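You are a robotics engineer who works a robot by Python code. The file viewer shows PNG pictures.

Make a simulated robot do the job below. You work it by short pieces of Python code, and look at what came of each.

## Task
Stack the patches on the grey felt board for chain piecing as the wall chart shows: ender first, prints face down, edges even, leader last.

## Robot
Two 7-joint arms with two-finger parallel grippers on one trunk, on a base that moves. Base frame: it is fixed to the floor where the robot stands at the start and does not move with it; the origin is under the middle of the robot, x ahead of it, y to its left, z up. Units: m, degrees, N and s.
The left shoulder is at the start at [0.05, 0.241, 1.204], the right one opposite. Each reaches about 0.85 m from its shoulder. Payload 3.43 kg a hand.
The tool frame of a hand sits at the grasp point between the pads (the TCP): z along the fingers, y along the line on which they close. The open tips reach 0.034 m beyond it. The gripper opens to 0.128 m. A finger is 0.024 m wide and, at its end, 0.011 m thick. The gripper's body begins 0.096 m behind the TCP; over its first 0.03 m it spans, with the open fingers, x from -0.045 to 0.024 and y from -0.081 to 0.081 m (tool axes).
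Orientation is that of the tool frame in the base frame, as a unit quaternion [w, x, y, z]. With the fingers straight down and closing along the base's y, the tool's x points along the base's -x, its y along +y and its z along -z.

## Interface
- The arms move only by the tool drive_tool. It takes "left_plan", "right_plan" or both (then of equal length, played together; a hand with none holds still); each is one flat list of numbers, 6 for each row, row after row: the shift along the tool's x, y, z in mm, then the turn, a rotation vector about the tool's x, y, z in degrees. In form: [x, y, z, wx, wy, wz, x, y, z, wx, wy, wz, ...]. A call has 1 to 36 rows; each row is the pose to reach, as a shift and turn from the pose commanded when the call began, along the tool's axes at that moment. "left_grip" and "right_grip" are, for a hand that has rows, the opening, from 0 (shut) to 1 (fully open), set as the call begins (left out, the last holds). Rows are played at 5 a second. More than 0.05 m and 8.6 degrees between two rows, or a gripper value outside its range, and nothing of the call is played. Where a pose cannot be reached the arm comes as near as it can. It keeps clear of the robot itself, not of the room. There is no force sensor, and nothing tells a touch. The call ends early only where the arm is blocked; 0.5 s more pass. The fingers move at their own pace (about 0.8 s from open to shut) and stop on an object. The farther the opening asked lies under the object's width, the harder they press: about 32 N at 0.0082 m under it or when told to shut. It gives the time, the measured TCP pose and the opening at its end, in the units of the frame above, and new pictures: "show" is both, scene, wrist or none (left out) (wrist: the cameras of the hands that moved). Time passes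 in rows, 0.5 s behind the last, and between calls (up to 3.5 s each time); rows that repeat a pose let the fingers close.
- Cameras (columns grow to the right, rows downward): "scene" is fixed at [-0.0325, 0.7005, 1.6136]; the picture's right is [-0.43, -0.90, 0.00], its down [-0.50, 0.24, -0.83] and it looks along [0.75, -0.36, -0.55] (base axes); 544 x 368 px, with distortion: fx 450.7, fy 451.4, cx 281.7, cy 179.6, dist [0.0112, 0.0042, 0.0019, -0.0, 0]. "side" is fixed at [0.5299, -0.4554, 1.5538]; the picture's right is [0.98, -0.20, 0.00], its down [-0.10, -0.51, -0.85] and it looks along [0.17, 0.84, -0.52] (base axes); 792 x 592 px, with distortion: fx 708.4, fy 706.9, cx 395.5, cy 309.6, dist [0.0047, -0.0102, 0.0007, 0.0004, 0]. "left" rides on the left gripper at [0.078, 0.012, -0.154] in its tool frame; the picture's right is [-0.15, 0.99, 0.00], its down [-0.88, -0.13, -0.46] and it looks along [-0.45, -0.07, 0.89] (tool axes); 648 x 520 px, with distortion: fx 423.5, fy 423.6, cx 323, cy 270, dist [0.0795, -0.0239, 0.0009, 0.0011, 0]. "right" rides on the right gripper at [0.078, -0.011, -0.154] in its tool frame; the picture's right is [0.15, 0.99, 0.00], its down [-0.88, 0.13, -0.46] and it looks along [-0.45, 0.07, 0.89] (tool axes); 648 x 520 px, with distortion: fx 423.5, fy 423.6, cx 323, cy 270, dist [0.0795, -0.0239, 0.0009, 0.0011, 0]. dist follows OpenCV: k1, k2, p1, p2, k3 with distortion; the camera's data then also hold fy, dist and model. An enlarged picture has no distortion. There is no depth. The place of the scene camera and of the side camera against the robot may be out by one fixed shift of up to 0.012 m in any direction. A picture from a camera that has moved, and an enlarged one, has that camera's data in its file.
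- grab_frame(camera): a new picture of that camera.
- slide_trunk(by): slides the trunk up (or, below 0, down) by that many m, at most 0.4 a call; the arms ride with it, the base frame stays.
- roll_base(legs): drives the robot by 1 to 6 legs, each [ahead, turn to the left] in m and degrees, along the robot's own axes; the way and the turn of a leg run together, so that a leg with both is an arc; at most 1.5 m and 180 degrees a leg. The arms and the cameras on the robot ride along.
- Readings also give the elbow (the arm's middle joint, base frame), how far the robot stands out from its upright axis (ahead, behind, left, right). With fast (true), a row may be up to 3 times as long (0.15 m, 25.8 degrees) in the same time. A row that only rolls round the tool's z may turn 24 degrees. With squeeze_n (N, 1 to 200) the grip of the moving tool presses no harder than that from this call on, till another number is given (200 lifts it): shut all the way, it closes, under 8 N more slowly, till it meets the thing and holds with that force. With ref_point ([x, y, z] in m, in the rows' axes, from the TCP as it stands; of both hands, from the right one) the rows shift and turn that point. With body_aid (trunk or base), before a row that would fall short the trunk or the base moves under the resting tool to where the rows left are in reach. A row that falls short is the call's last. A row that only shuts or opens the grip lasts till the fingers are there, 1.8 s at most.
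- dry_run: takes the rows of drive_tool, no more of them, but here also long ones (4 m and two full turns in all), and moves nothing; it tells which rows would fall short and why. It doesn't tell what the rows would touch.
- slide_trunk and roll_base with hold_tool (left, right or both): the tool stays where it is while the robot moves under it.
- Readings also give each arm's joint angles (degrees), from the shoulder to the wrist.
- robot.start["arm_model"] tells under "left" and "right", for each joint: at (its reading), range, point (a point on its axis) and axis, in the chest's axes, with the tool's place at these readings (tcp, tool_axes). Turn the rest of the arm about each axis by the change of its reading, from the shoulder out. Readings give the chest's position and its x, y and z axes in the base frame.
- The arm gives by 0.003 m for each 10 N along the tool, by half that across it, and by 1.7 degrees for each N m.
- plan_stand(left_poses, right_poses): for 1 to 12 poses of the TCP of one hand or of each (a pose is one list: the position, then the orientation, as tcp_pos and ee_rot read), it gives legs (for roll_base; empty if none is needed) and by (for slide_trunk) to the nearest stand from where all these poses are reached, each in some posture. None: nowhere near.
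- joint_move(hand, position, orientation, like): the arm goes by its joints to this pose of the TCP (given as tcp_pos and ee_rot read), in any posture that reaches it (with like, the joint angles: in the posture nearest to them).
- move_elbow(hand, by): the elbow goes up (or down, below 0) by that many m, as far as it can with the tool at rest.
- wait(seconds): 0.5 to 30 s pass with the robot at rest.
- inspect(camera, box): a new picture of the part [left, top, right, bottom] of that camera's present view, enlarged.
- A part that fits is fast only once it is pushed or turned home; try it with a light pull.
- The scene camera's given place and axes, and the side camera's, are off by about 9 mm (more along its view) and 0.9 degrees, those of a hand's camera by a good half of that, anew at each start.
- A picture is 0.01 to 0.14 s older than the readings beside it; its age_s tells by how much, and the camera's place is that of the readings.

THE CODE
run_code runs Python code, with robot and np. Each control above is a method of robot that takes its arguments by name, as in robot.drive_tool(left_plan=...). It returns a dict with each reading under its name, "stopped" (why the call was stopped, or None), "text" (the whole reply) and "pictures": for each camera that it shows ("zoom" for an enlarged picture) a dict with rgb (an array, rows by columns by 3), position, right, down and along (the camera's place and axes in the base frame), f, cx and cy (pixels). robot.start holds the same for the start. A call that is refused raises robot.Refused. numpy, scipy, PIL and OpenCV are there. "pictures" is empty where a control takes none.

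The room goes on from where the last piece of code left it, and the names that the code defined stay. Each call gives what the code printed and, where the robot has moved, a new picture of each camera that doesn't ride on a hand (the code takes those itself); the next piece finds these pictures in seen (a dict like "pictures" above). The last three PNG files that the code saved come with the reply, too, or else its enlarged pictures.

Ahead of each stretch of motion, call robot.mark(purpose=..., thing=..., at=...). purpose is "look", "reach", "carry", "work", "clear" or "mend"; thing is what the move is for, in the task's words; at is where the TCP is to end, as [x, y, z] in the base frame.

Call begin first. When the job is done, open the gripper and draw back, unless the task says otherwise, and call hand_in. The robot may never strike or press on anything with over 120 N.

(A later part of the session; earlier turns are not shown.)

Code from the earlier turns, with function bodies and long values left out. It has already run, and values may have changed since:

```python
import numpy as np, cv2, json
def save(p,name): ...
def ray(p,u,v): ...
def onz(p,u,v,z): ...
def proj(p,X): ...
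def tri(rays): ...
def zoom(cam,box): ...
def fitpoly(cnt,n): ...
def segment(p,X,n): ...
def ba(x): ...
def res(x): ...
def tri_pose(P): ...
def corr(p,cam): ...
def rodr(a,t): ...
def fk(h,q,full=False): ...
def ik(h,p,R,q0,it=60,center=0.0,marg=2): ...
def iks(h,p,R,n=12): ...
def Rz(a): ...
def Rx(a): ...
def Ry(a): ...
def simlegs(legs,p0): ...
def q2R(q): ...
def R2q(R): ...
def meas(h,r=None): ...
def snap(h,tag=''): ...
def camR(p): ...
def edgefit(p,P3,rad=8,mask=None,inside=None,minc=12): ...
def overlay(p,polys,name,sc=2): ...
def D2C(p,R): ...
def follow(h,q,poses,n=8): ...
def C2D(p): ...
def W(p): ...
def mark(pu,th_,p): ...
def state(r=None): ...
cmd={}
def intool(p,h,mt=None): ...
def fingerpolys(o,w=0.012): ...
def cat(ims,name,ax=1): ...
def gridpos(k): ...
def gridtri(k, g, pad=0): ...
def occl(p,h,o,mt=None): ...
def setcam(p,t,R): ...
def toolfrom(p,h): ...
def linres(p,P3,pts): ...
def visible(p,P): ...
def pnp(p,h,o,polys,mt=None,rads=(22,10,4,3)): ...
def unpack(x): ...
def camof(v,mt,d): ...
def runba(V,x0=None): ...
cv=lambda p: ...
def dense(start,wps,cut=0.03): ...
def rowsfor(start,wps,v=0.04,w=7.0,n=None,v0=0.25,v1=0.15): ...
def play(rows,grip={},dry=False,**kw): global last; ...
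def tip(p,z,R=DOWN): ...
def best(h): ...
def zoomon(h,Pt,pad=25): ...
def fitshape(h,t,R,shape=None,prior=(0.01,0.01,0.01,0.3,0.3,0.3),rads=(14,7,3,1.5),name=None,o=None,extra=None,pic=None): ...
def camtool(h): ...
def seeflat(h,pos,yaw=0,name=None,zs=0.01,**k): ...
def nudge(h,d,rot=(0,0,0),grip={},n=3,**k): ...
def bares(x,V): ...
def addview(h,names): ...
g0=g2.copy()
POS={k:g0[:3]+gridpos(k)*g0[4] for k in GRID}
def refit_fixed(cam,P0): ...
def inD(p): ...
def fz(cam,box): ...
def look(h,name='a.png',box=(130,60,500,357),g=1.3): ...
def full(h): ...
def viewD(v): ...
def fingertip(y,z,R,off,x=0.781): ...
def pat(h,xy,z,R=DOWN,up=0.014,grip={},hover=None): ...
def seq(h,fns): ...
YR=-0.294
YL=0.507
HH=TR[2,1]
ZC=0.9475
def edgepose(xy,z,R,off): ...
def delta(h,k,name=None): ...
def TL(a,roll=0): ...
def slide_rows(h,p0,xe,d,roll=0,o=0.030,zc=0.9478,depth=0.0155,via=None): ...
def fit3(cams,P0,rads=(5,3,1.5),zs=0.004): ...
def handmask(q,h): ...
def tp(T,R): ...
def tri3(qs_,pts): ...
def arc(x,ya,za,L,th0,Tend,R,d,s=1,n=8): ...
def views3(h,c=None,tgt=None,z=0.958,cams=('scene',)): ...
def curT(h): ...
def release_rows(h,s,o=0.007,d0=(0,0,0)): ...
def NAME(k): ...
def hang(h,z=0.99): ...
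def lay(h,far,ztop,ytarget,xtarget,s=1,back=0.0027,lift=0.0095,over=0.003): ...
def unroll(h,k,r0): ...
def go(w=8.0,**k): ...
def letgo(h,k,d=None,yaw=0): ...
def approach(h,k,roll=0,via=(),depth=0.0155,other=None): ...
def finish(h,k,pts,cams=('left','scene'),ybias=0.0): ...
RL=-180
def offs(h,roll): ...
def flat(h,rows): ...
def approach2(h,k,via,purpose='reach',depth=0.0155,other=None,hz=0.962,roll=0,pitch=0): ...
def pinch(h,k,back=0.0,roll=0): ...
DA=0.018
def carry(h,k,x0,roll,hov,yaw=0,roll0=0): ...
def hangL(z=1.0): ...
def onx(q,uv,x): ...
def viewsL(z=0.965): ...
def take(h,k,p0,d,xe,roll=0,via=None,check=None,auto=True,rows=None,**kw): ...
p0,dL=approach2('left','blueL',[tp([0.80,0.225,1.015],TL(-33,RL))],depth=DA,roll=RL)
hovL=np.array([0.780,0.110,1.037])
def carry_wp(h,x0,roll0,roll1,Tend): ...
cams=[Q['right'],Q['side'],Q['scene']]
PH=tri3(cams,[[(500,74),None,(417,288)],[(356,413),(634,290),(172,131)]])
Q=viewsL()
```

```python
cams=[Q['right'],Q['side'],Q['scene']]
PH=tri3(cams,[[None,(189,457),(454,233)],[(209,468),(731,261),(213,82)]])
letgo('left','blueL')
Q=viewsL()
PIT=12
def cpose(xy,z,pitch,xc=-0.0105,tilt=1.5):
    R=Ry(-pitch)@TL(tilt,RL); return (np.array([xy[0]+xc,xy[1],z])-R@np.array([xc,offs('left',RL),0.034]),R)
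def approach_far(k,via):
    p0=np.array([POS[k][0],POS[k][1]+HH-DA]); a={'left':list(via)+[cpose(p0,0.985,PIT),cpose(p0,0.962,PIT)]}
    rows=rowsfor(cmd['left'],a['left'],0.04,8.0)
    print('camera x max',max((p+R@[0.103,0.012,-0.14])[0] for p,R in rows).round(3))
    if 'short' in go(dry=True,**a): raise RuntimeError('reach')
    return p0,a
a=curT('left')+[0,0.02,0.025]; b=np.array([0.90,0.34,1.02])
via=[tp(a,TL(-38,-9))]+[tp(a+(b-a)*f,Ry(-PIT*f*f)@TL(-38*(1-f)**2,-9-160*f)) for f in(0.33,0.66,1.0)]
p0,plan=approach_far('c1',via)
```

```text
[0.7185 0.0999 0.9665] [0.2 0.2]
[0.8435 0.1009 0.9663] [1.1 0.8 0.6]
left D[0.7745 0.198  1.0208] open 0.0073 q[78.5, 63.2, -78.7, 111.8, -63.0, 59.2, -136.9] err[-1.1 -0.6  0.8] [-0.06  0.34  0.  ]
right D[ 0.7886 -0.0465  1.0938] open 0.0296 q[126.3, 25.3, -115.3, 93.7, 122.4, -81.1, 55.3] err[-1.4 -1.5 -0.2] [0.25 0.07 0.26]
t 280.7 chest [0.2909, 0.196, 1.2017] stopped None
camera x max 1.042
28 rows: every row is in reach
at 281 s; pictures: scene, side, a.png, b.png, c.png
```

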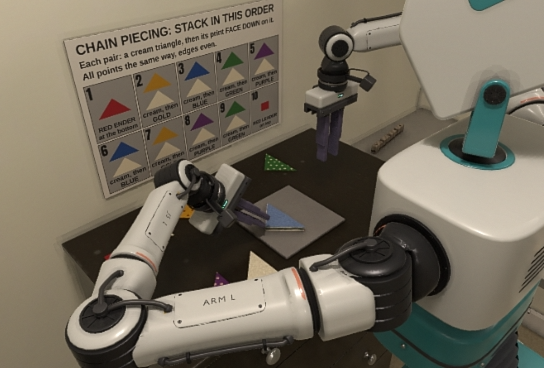

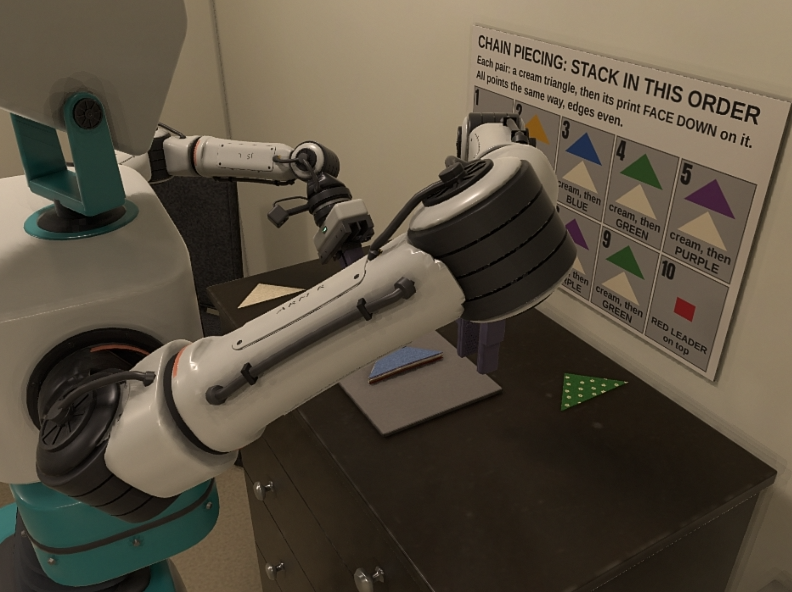

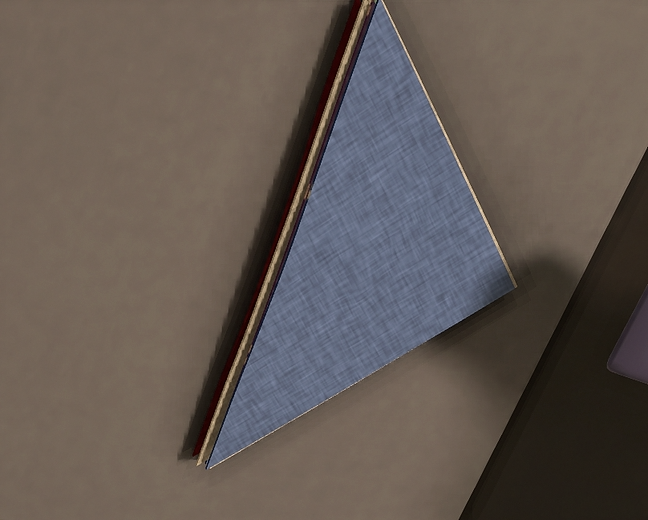

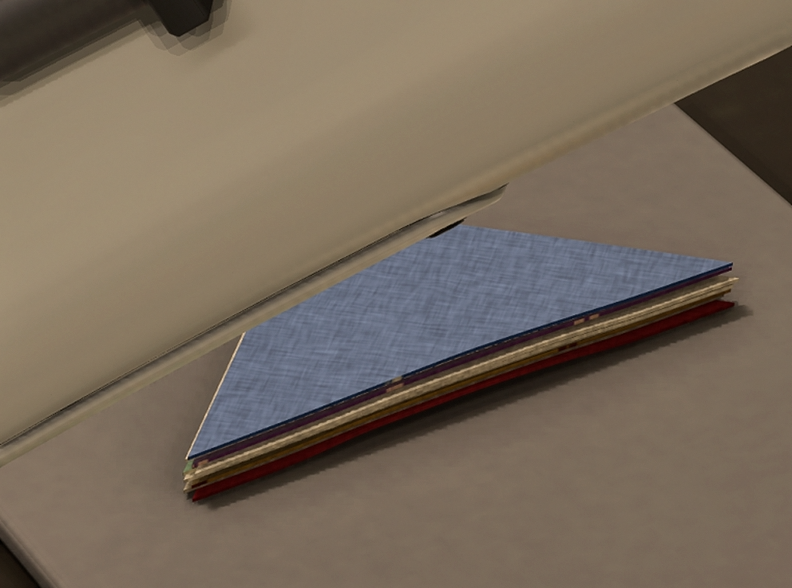

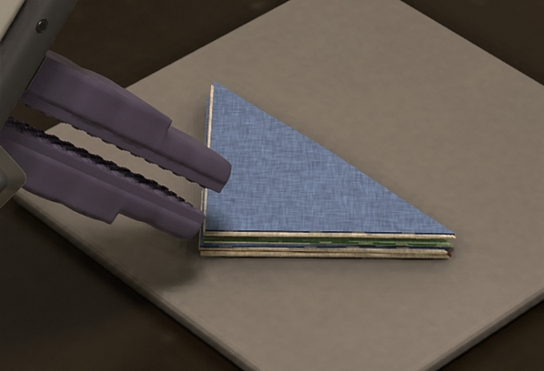

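```python
def go_far(k,p0,plan):
    mark('reach',NAME(k),cpose(p0,ZC,PIT)[0]); go(grip={'left':0.030},sq=200,**plan); state(); return delta('left',k,name='a.png')
dL=go_far('c1',p0,plan)
def far_rows(p0,d,xe,ymid=None):
    z0=0.9478+min(d[2]-0.0005,0.002); z1=0.9478+0.0005; q0=p0+d[:2]; q1=np.array([0.90,q0[1]])
    rows=rowsfor(cmd['left'],[cpose(q0,z0,PIT)],v=0.008); rows.append(rows[-1])
    ye=YL+d[1]; xe=xe+d[0]; y1=ye-0.024; y2=ye-0.003; off=offs('left',RL)
    rows+=rowsfor(rows[-1],[cpose(q1,z1,0),(*cpose([xe,q0[1]],z1,0),0.025),cpose([xe,y1],z1,0)],v=0.02,w=3,v0=0.3,v1=0.5)
    Bq=[edgepose([xe,y1+(y2-y1)*min(1,(i+1)/5)**0.8],z1+0.0005,TL(-45*f,RL),off) for i,f in enumerate([0.04,0.14,0.28,0.44,0.6,0.75,0.88,0.96,1.0])]
    return rows+Bq,rowsfor(Bq[-1],[tp([xe,ye,z1+0.003],TL(-45,RL))],v=0.008)
```

```text
left D[0.9698 0.3744 0.9965] open 0.0306 q[98.6, 41.7, -100.4, 70.2, -89.7, 78.6, 31.9] err[-0.7  0.1 -1.3] [ 0.02  0.44 -0.01]
right D[ 0.7904 -0.0465  1.0943] open 0.0296 q[126.1, 25.3, -115.4, 93.9, 122.2, -80.8, 55.4] err[ 0.4 -1.5  0.3] [ 0.34 -0.06  0.26]
t 286.6 chest [0.2913, 0.196, 1.2045] stopped None
 in tool [-1.5 27.1 45.9] D [0.9772 0.349  0.9497] yaw 0.04 [30, 40, 9] 0.02 | tool-cmd [-1.2  0.7 -2.1] [0.   0.46 0.06]
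 cmd = real + [0.8 1.3 3.7]
at 287 s; pictures: scene, side, a.png
```

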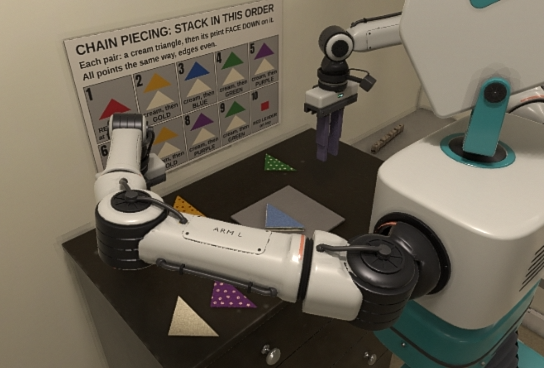

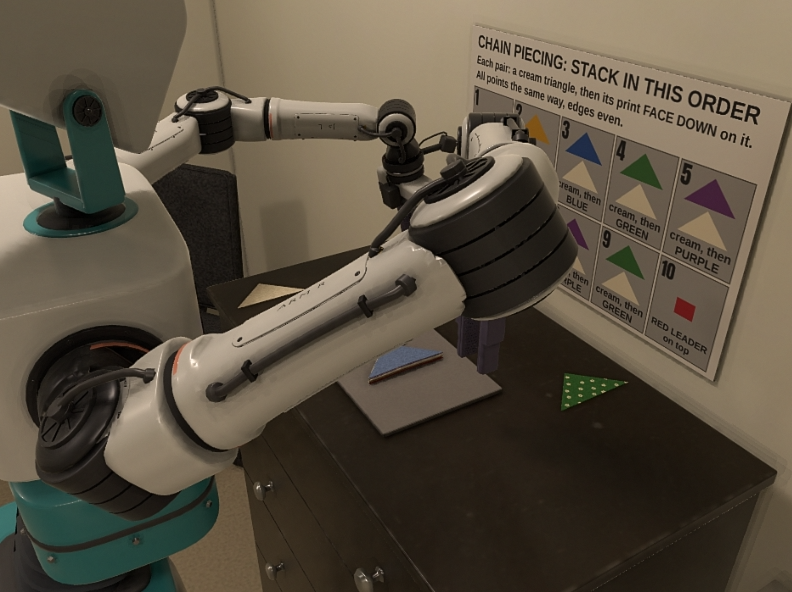

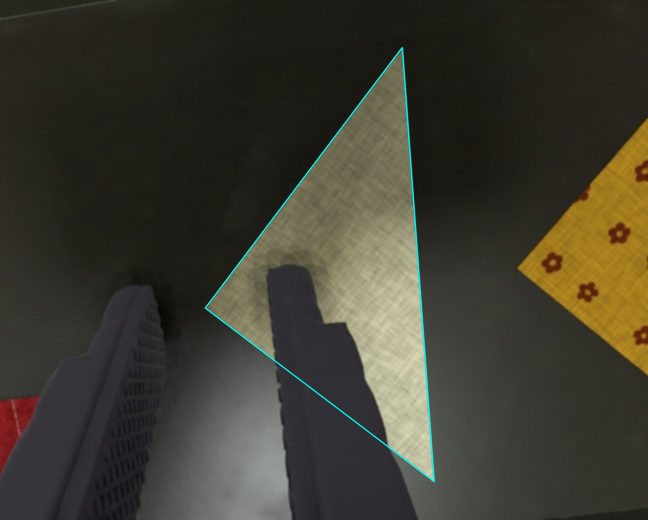

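```python
hovL=np.array([0.780,0.110,1.038])
take('left','c1',p0,dL,0.835,roll=RL,rows=far_rows(p0,dL,0.835),check=carry_wp('left',0.83,RL,RL,hovL),depth=DA)
```

```text
50 rows: every row is in reach
 in tool [-0.3 23.7 42.6] D [0.8328 0.4932 0.9497] yaw -0.14 [25, 36, 8] 0.04 | tool-cmd [-2.7  0.3  0.4] [-0.51  0.   -0.05]
overhang 0.0173
left D[0.8351 0.53   0.9763] open 0.002 q[82.9, 66.6, -92.4, 47.2, -42.8, 95.7, -17.7] err[-0.7 -2.3  1. ] [-0.37  0.02  0.03]
right D[ 0.7901 -0.0469  1.0942] open 0.0296 q[126.1, 25.3, -115.4, 93.9, 122.3, -80.9, 55.4] err[ 0.1 -1.9  0.2] [ 0.34 -0.06  0.26]
t 297.0 chest [0.2912, 0.1956, 1.2041] stopped None
at 297 s; pictures: scene, side, a.png, b.png
```

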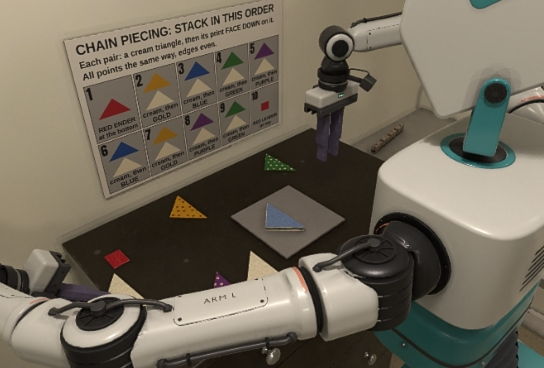

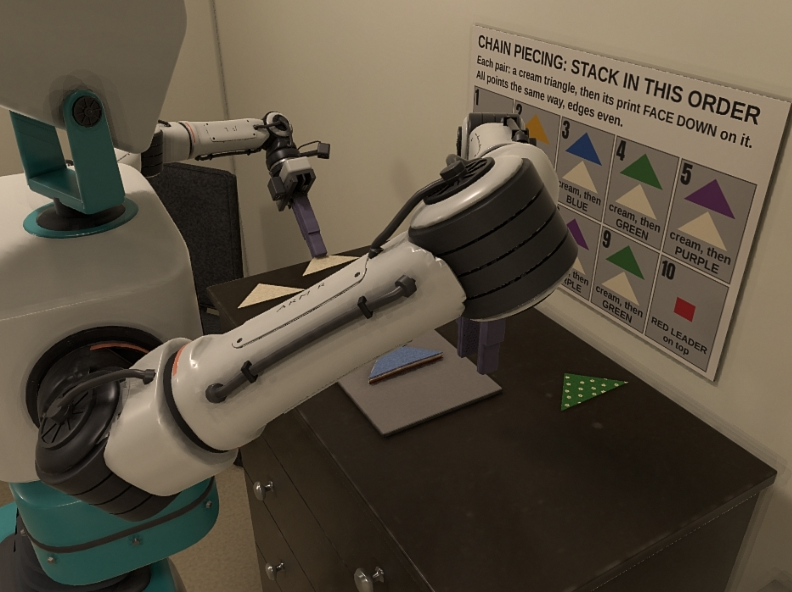

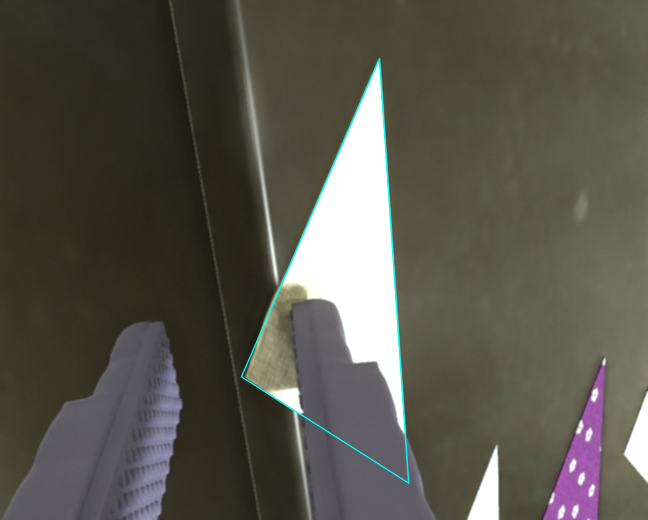

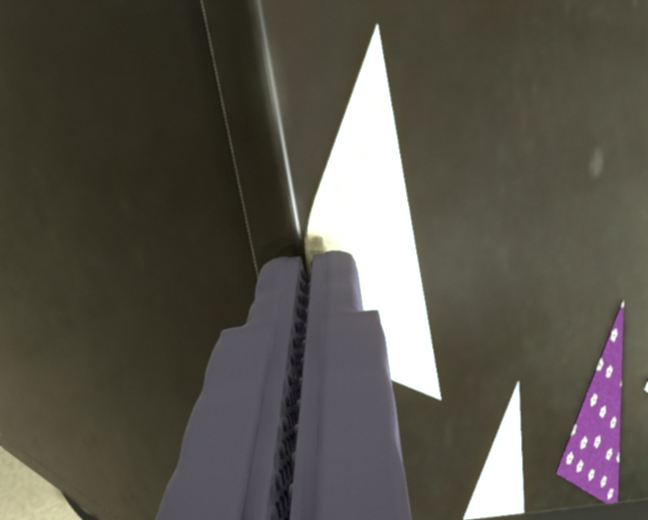

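```python
carry('left','c1',0.83,RL,hovL,roll0=RL)
Q=hangL()
```

```text
15 rows: every row is in reach
left D[0.78   0.1335 1.0642] open 0.002 q[100.6, 52.9, -97.3, 110.4, -56.3, 51.4, 50.1] err[ 0.  -0.6  2.2] [-0.03  0.24 -0.22]
right D[ 0.7903 -0.0466  1.0943] open 0.0296 q[126.8, 25.1, -115.5, 93.5, 122.9, -81.3, 55.1] err[ 0.3 -1.6  0.3] [ 0.34 -0.06  0.26]
t 300.3 chest [0.291, 0.1955, 1.1982] stopped None
T [0.7789 0.111  1.0382] cmdT [0.78  0.11  1.038]
at 301 s; pictures: scene, side, a.png, b.png, c.png
```

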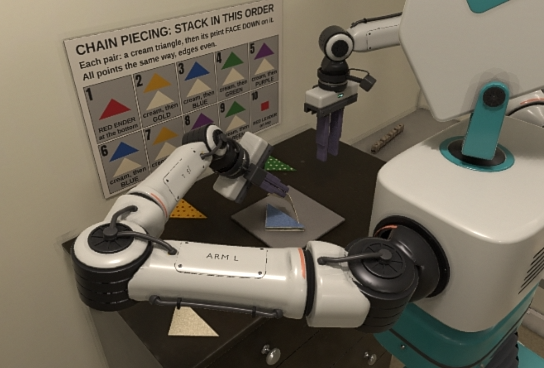

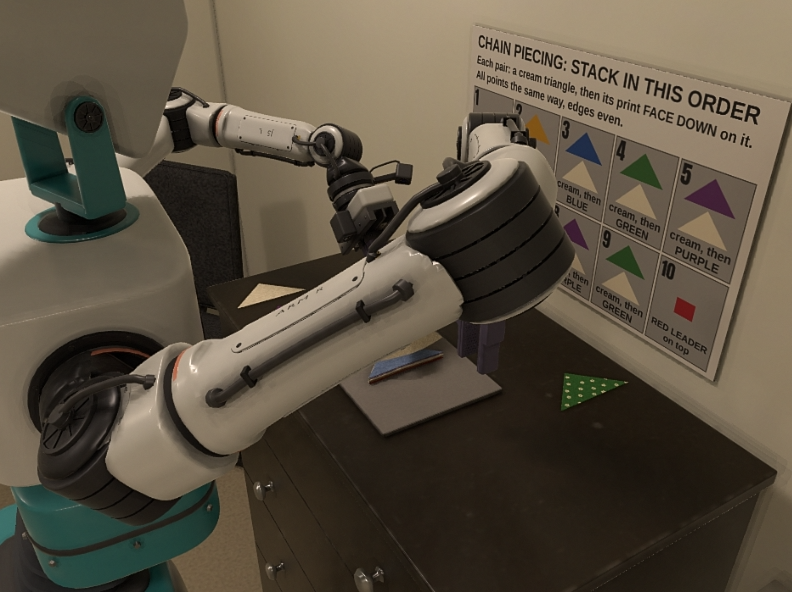

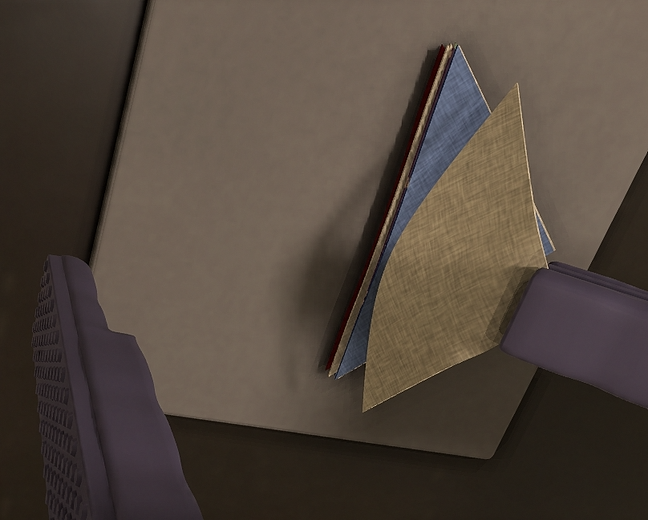

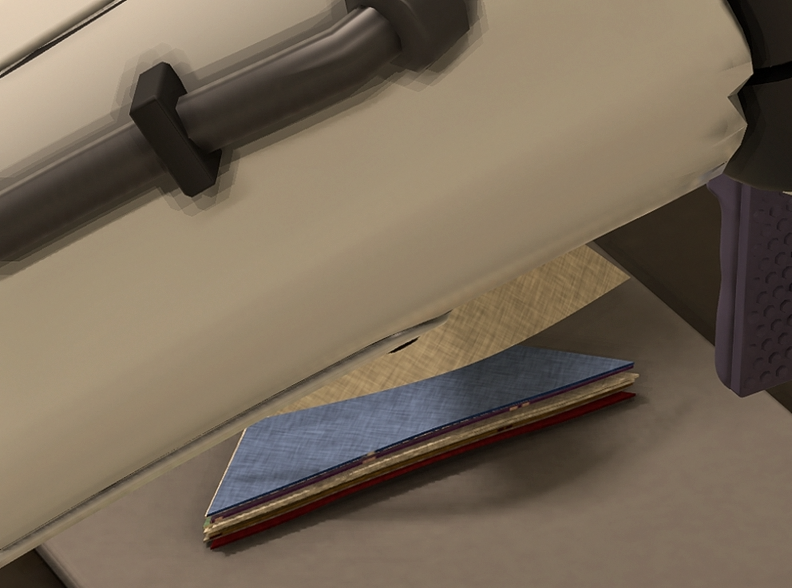

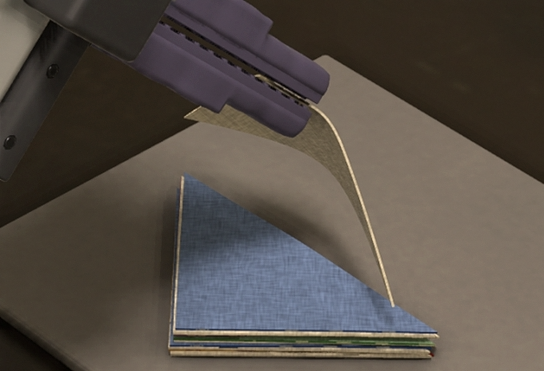

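```python
cams=[Q['right'],Q['side'],Q['scene']]
PH=tri3(cams,[[(518,83),None,(393,306)],[(363,412),(630,278),(184,117)]])
print((PH-curT('left'))*1e3, np.linalg.norm(PH-curT('left'),axis=1))
```

```text
[0.7271 0.1138 0.9808] [1. 1.]
[0.8428 0.1012 0.9918] [2.2 1.5 1. ]
[[-52.89928363   3.79601912 -57.22958077]
 [ 62.81939019  -8.8150807  -46.20434181]] [0.07802544 0.07847817]
at 301 s; pictures: none, as the robot has not moved
```

```python
def lay2(h,v,ztop,ytarget,xtarget,turn=0,s=-1,back=0.004,lift=0.012,over=0.001):
    n=np.array([0,s*0.7071,0.7071]); R=rodr(n,np.radians(turn))@cmd[h][1]
    L=np.hypot(v[1],v[2]); th0=np.degrees(np.arctan2(-v[2],s*v[1])); print('L',round(L,4),'th',round(th0,1))
    go(v=0.012,**{h:arc(xtarget-v[0],ytarget+s*over,ztop+0.001,L,th0,(ytarget-s*(L-back),ztop+lift),R,np.zeros(3),s=s)}); state()
lay2('left',np.array([0.0018,-0.003,-0.0519]),0.967,0.101,0.7815,turn=-3.6,back=0.0042)
Q=viewsL()
```

```text
L 0.052 th 86.7
left D[0.7809 0.1721 1.0039] open 0.002 q[91.8, 57.1, -97.6, 107.2, -54.3, 53.1, 37.4] err[-0.9 -0.7  0.9] [-0.16  0.07  0.12]
right D[ 0.7903 -0.0467  1.0942] open 0.0296 q[126.8, 25.1, -115.5, 93.5, 122.9, -81.3, 55.1] err[ 0.3 -1.7  0.2] [0.25 0.07 0.26]
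t 303.6 chest [0.291, 0.1956, 1.1982] stopped None
at 304 s; pictures: scene, side, a.png, b.png, c.png
```

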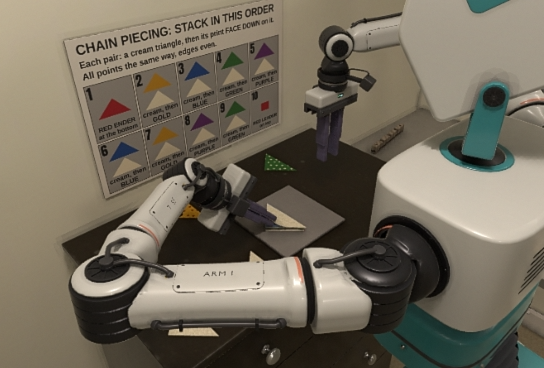

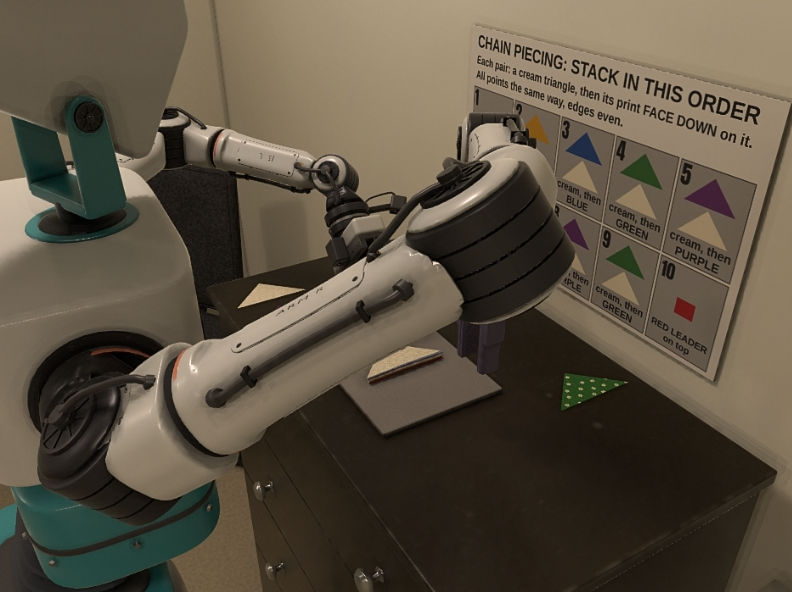

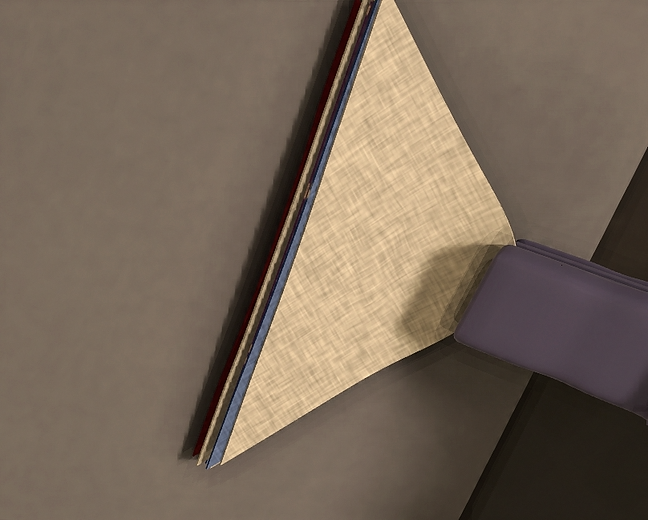

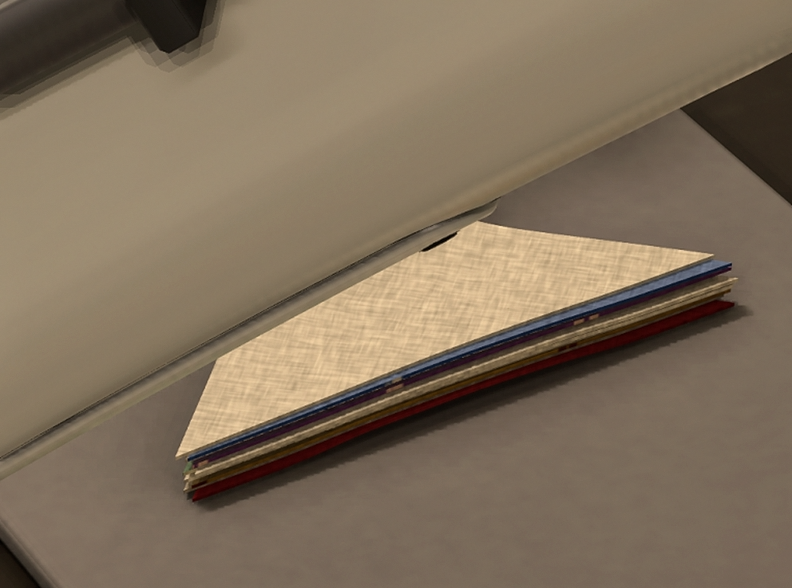

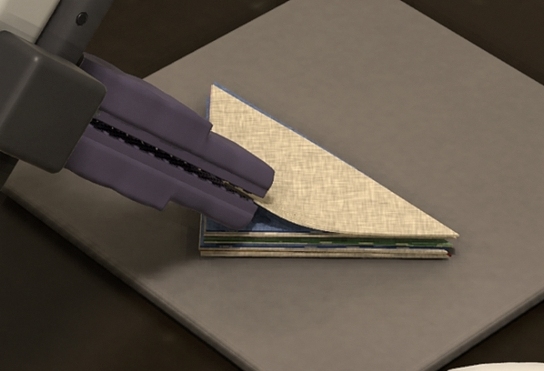

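```python
cams=[Q['right'],Q['side'],Q['scene']]
PH=tri3(cams,[[None,(176,456),(460,236)],[(221,464),(714,254),(211,85)]])
```

```text
[0.7157 0.1001 0.9674] [0.5 0.5]
[0.8414 0.1036 0.9672] [1.2 1.  0.4]
at 304 s; pictures: none, as the robot has not moved
```

```python
nudge('left',[0.0033,-0.0006,0],(0,0,-1.1),n=3); state()
Q=viewsL()
```

```text
left D[0.7841 0.1737 1.0038] open 0.002 q[91.4, 56.2, -97.1, 105.4, -53.4, 54.3, 35.7] err[-1.5  1.6  0.8] [-0.24  0.05  0.23]
right D[ 0.7904 -0.0466  1.0942] open 0.0296 q[126.8, 25.1, -115.5, 93.5, 122.9, -81.3, 55.1] err[ 0.4 -1.6  0.2] [0.25 0.07 0.26]
t 304.4 chest [0.2911, 0.1956, 1.1982] stopped None
at 304 s; pictures: scene, side, a.png, b.png, c.png
```

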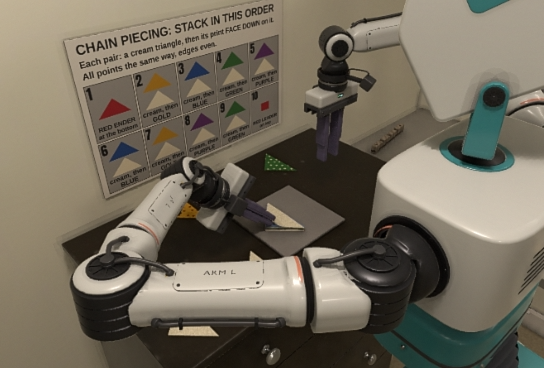

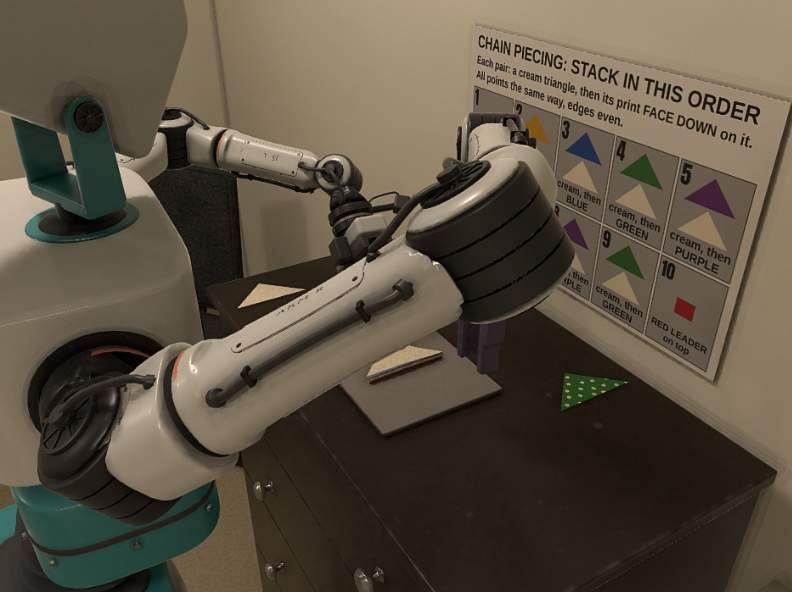

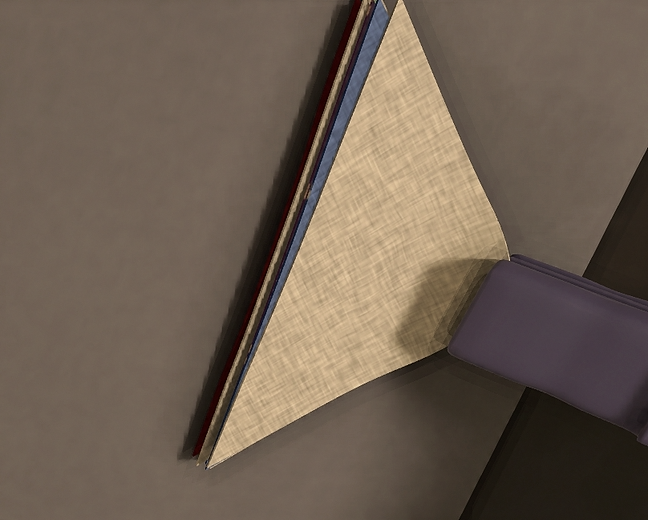

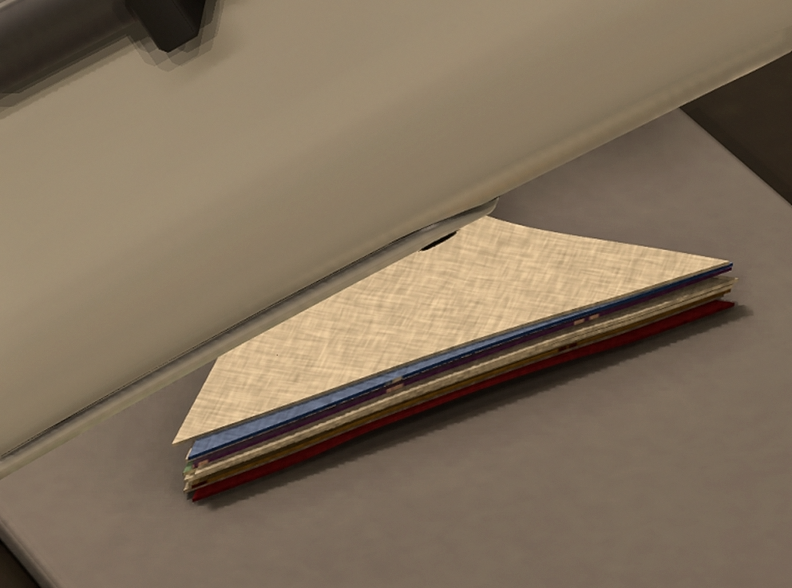

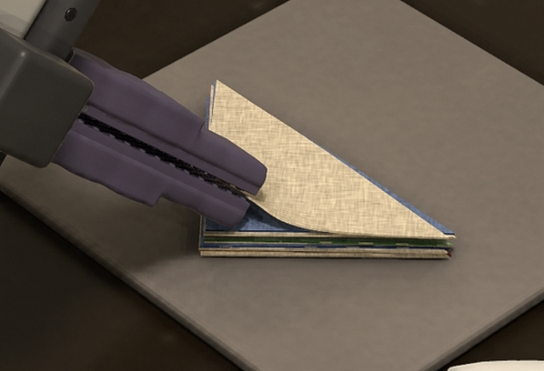

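```python
Q=viewsL(); state(); print(curT('left'),curT('right'))
```

```text
left D[0.7841 0.1737 1.0038] open 0.002 q[91.4, 56.2, -97.1, 105.4, -53.4, 54.3, 35.7] err[-1.5  1.6  0.8] [-0.24  0.05  0.23]
right D[ 0.7904 -0.0466  1.0942] open 0.0296 q[126.8, 25.1, -115.5, 93.5, 122.9, -81.3, 55.1] err[ 0.4 -1.6  0.2] [0.25 0.07 0.26]
t 304.4 chest [0.2911, 0.1956, 1.1982] stopped None
[0.783      0.14818663 0.979     ] [ 0.79  -0.045  1.06 ]
at 304 s; pictures: a.png, b.png, c.png
```

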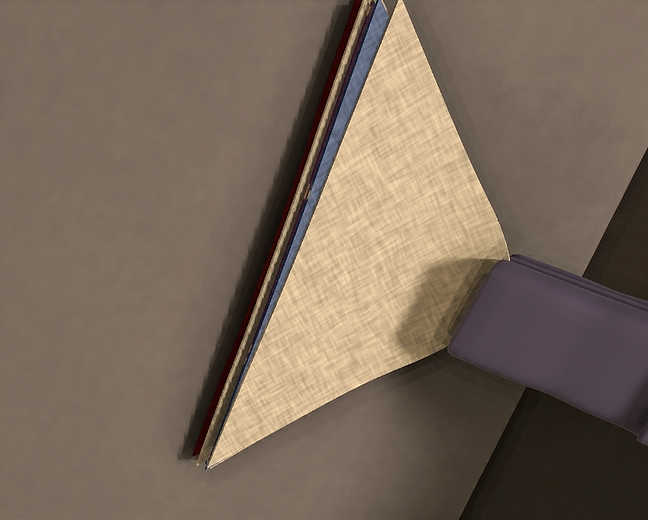

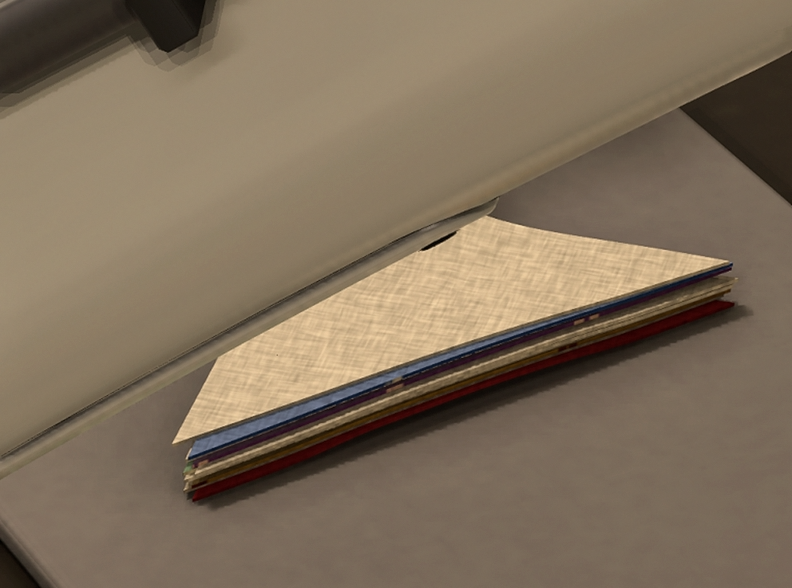

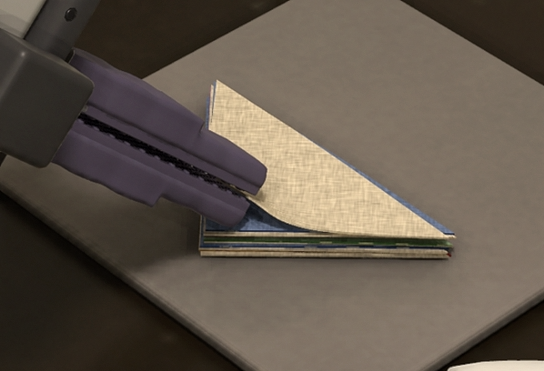

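```python
P=tri3([Q['right'],Q['side'],Q['scene']],[[None,(172,444),(445,237)],[(208,467),(729,262),(217,80)],[None,(188,457),(456,235)],[(206,468),(733,264),(211,84)]])
```

```text
[0.7179 0.1047 0.9673] [0.4 0.4]
[0.8425 0.0999 0.9673] [1.4 0.9 0.7]
[0.718  0.0998 0.9664] [0.6 0.6]
[0.8443 0.1011 0.965 ] [1.2 1.  0.5]
at 304 s; pictures: none, as the robot has not moved
```

```python
mark('carry',NAME('c1'),cmd['left'][0]+[-0.0015,-0.001,0])
nudge('left',[-0.0016,-0.0011,0],(0,0,1.5),n=2); Q=viewsL()
```

```text
at 305 s; pictures: scene, side, a.png, b.png, c.png
```

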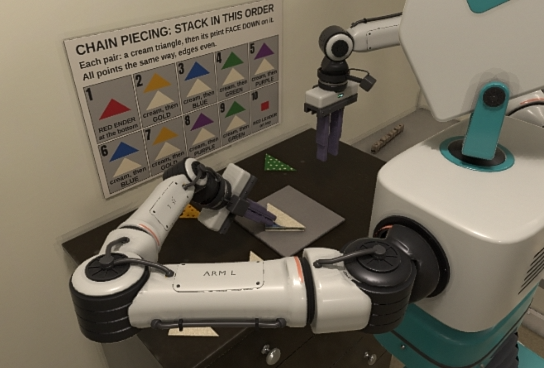

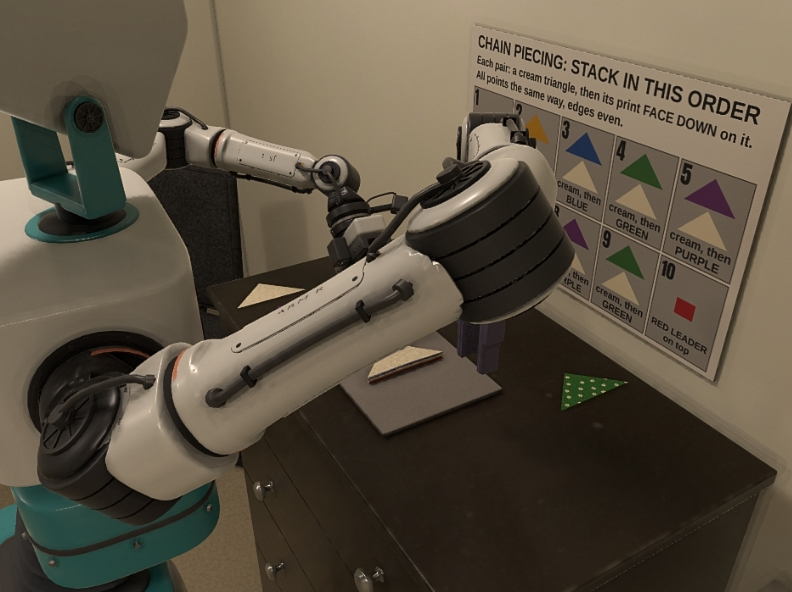

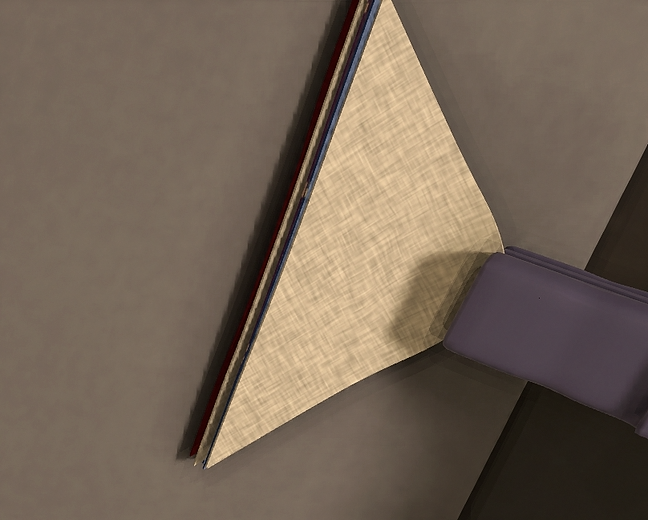

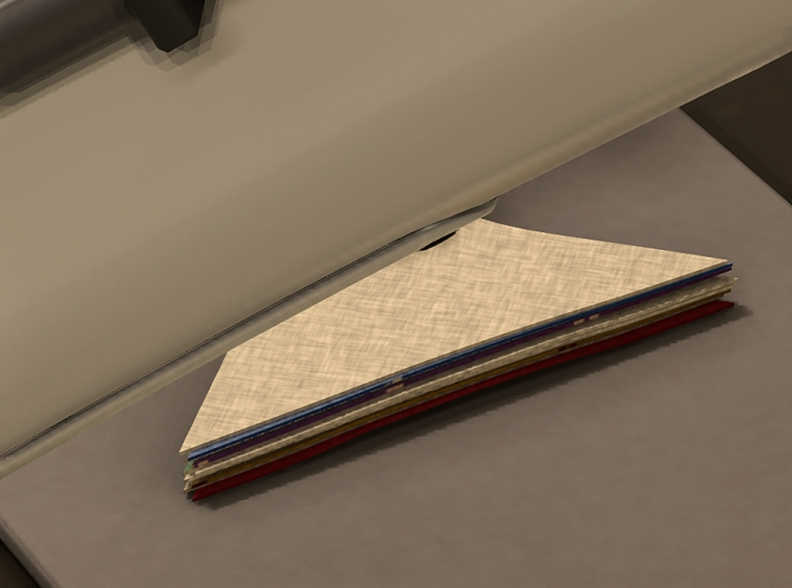

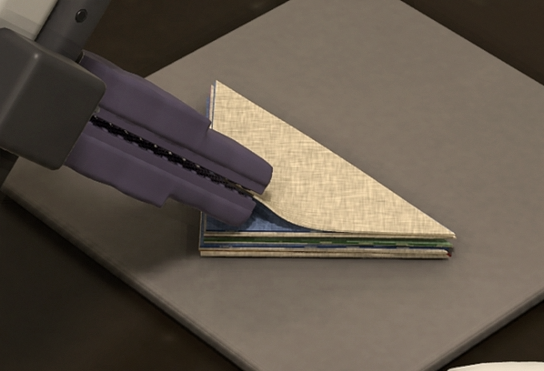

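```python
P=tri3([Q['right'],Q['side'],Q['scene']],[[None,(179,452),(455,237)],[(208,467),(728,261),(217,80)]])
letgo('left','c1'); Q=viewsL(); print(curT('left'))
```

```text
[0.7169 0.1014 0.967 ] [0.6 0.6]
[0.8423 0.1002 0.9676] [1.3 0.8 0.7]
left D[0.7825 0.196  1.0217] open 0.0074 q[93.0, 60.4, -95.8, 106.7, -52.3, 57.3, 35.8] err[-0.9 -0.1  0.8] [-0.4   0.1  -0.02]
right D[ 0.7904 -0.0467  1.0942] open 0.0296 q[126.8, 25.1, -115.5, 93.5, 122.9, -81.3, 55.1] err[ 0.4 -1.7  0.2] [0.25 0.07 0.26]
t 307.0 chest [0.2911, 0.1956, 1.1982] stopped None
[0.7814     0.17211451 0.99694425]
at 307 s; pictures: scene, side, a.png, b.png, c.png
```

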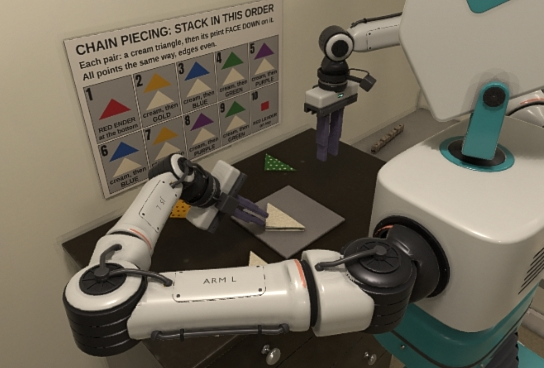

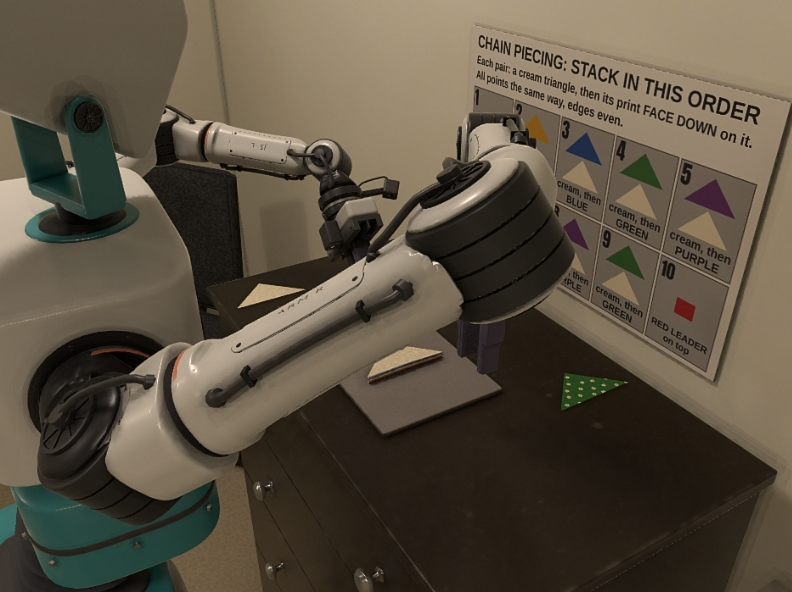

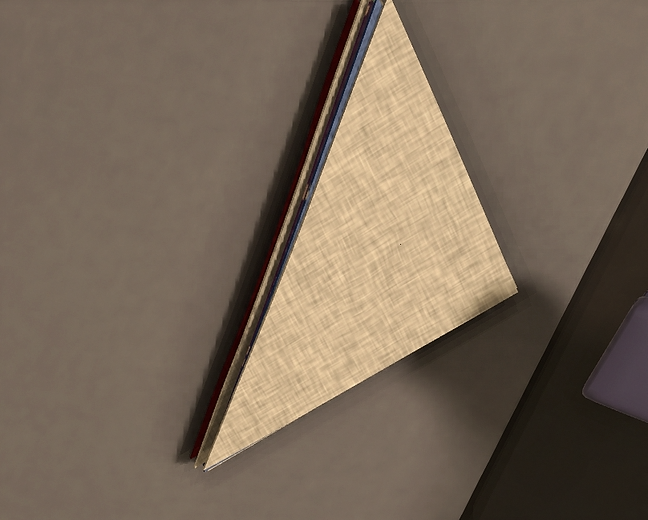

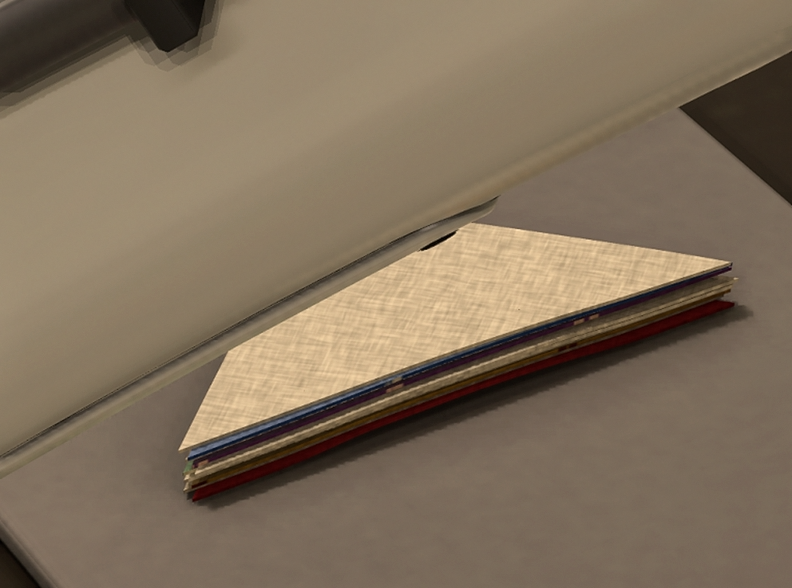

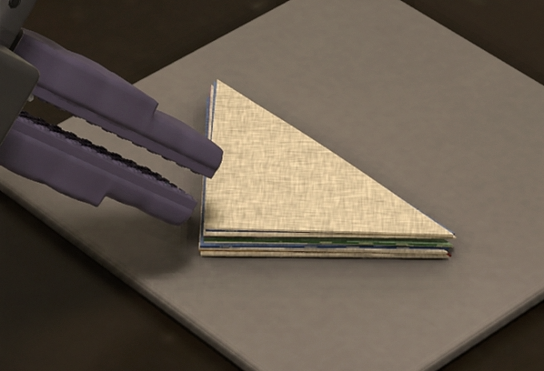

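```python
k='goldL'
p0,plan=approach_far(k,[tp([0.815,0.215,1.018],TL(-33,RL))])
dL=go_far(k,p0,plan); print(p0,dL)
```

```text
camera x max 1.042
10 rows: every row is in reach
left D[0.9705 0.2828 0.9978] open 0.0297 q[103.9, 30.6, -108.9, 69.9, -83.4, 75.2, 41.1] err[-0.  -1.4 -0. ] [-0.23  0.25 -0.16]
right D[ 0.7904 -0.0467  1.0942] open 0.0296 q[126.8, 25.1, -115.5, 93.5, 122.9, -81.3, 55.0] err[ 0.4 -1.7  0.2] [ 0.34 -0.06  0.26]
t 309.4 chest [0.2911, 0.1954, 1.1981] stopped None
 in tool [-2.4 26.5 47.4] D [0.9773 0.2591 0.9489] yaw 0.08 [30, 38, 9] 0.03 | tool-cmd [-0.7  0.3 -1.5] [-0.17  0.23 -0.13]
 cmd = real + [0.3 1.9 2.1]
[0.97790564 0.27010783] [0.00031254 0.0019456  0.00205071]
at 309 s; pictures: scene, side, a.png
```

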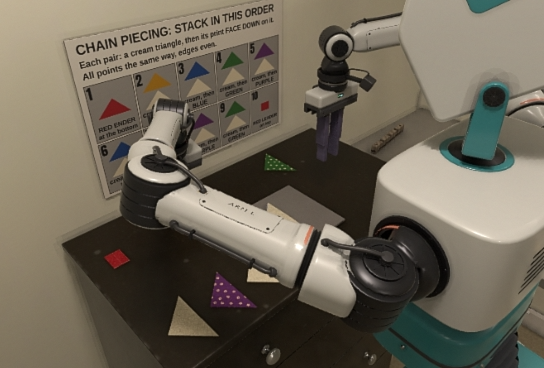

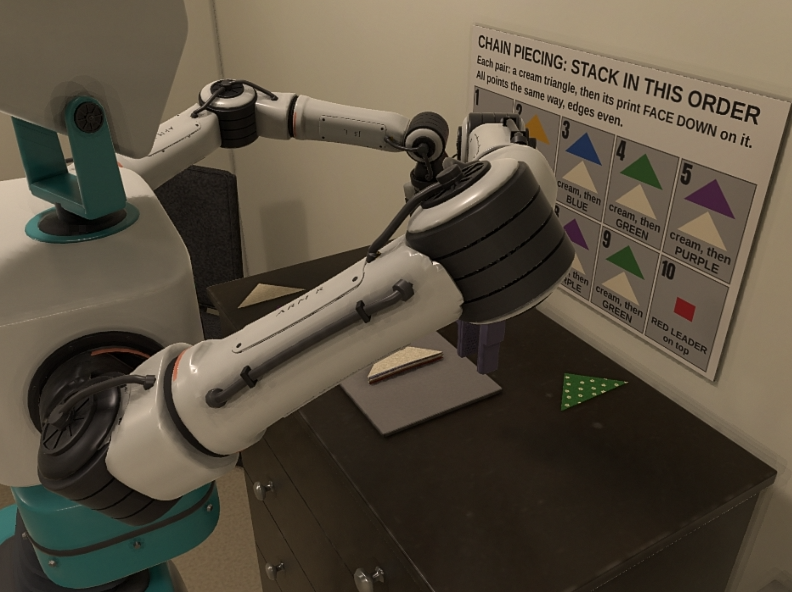

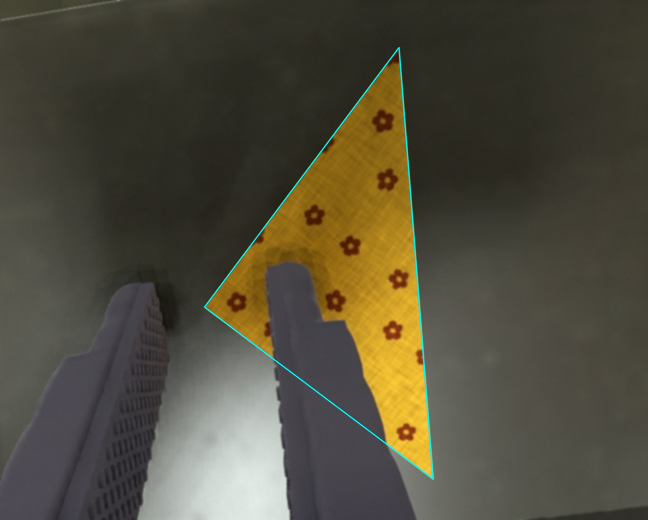

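```python
hovL=np.array([0.780,0.110,1.040])
take('left',k,p0,dL,0.835,roll=RL,rows=far_rows(p0,dL,0.835),check=carry_wp('left',0.835,RL,0,hovL),depth=DA)
```

```text
72 rows: every row is in reach
 in tool [-0.1 24.3 44. ] D [0.8338 0.4917 0.9493] yaw 0.26 [25, 37, 7] 0.06 | tool-cmd [-1.2 -0.5  0.6] [-0.51  0.03 -0.13]
overhang 0.0158
left D[0.8338 0.5324 0.9761] open 0.0018 q[91.1, 66.4, -106.7, 47.6, -36.1, 93.9, -20.0] err[-1.5 -0.6  0.8] [-0.24 -0.09 -0.19]
right D[ 0.7902 -0.0469  1.0943] open 0.0296 q[126.6, 25.1, -115.6, 93.7, 122.7, -81.0, 55.1] err[ 0.2 -1.9  0.3] [ 0.34 -0.06  0.26]
t 320.0 chest [0.2924, 0.1959, 1.1994] stopped None
at 320 s; pictures: scene, side, a.png, b.png
```

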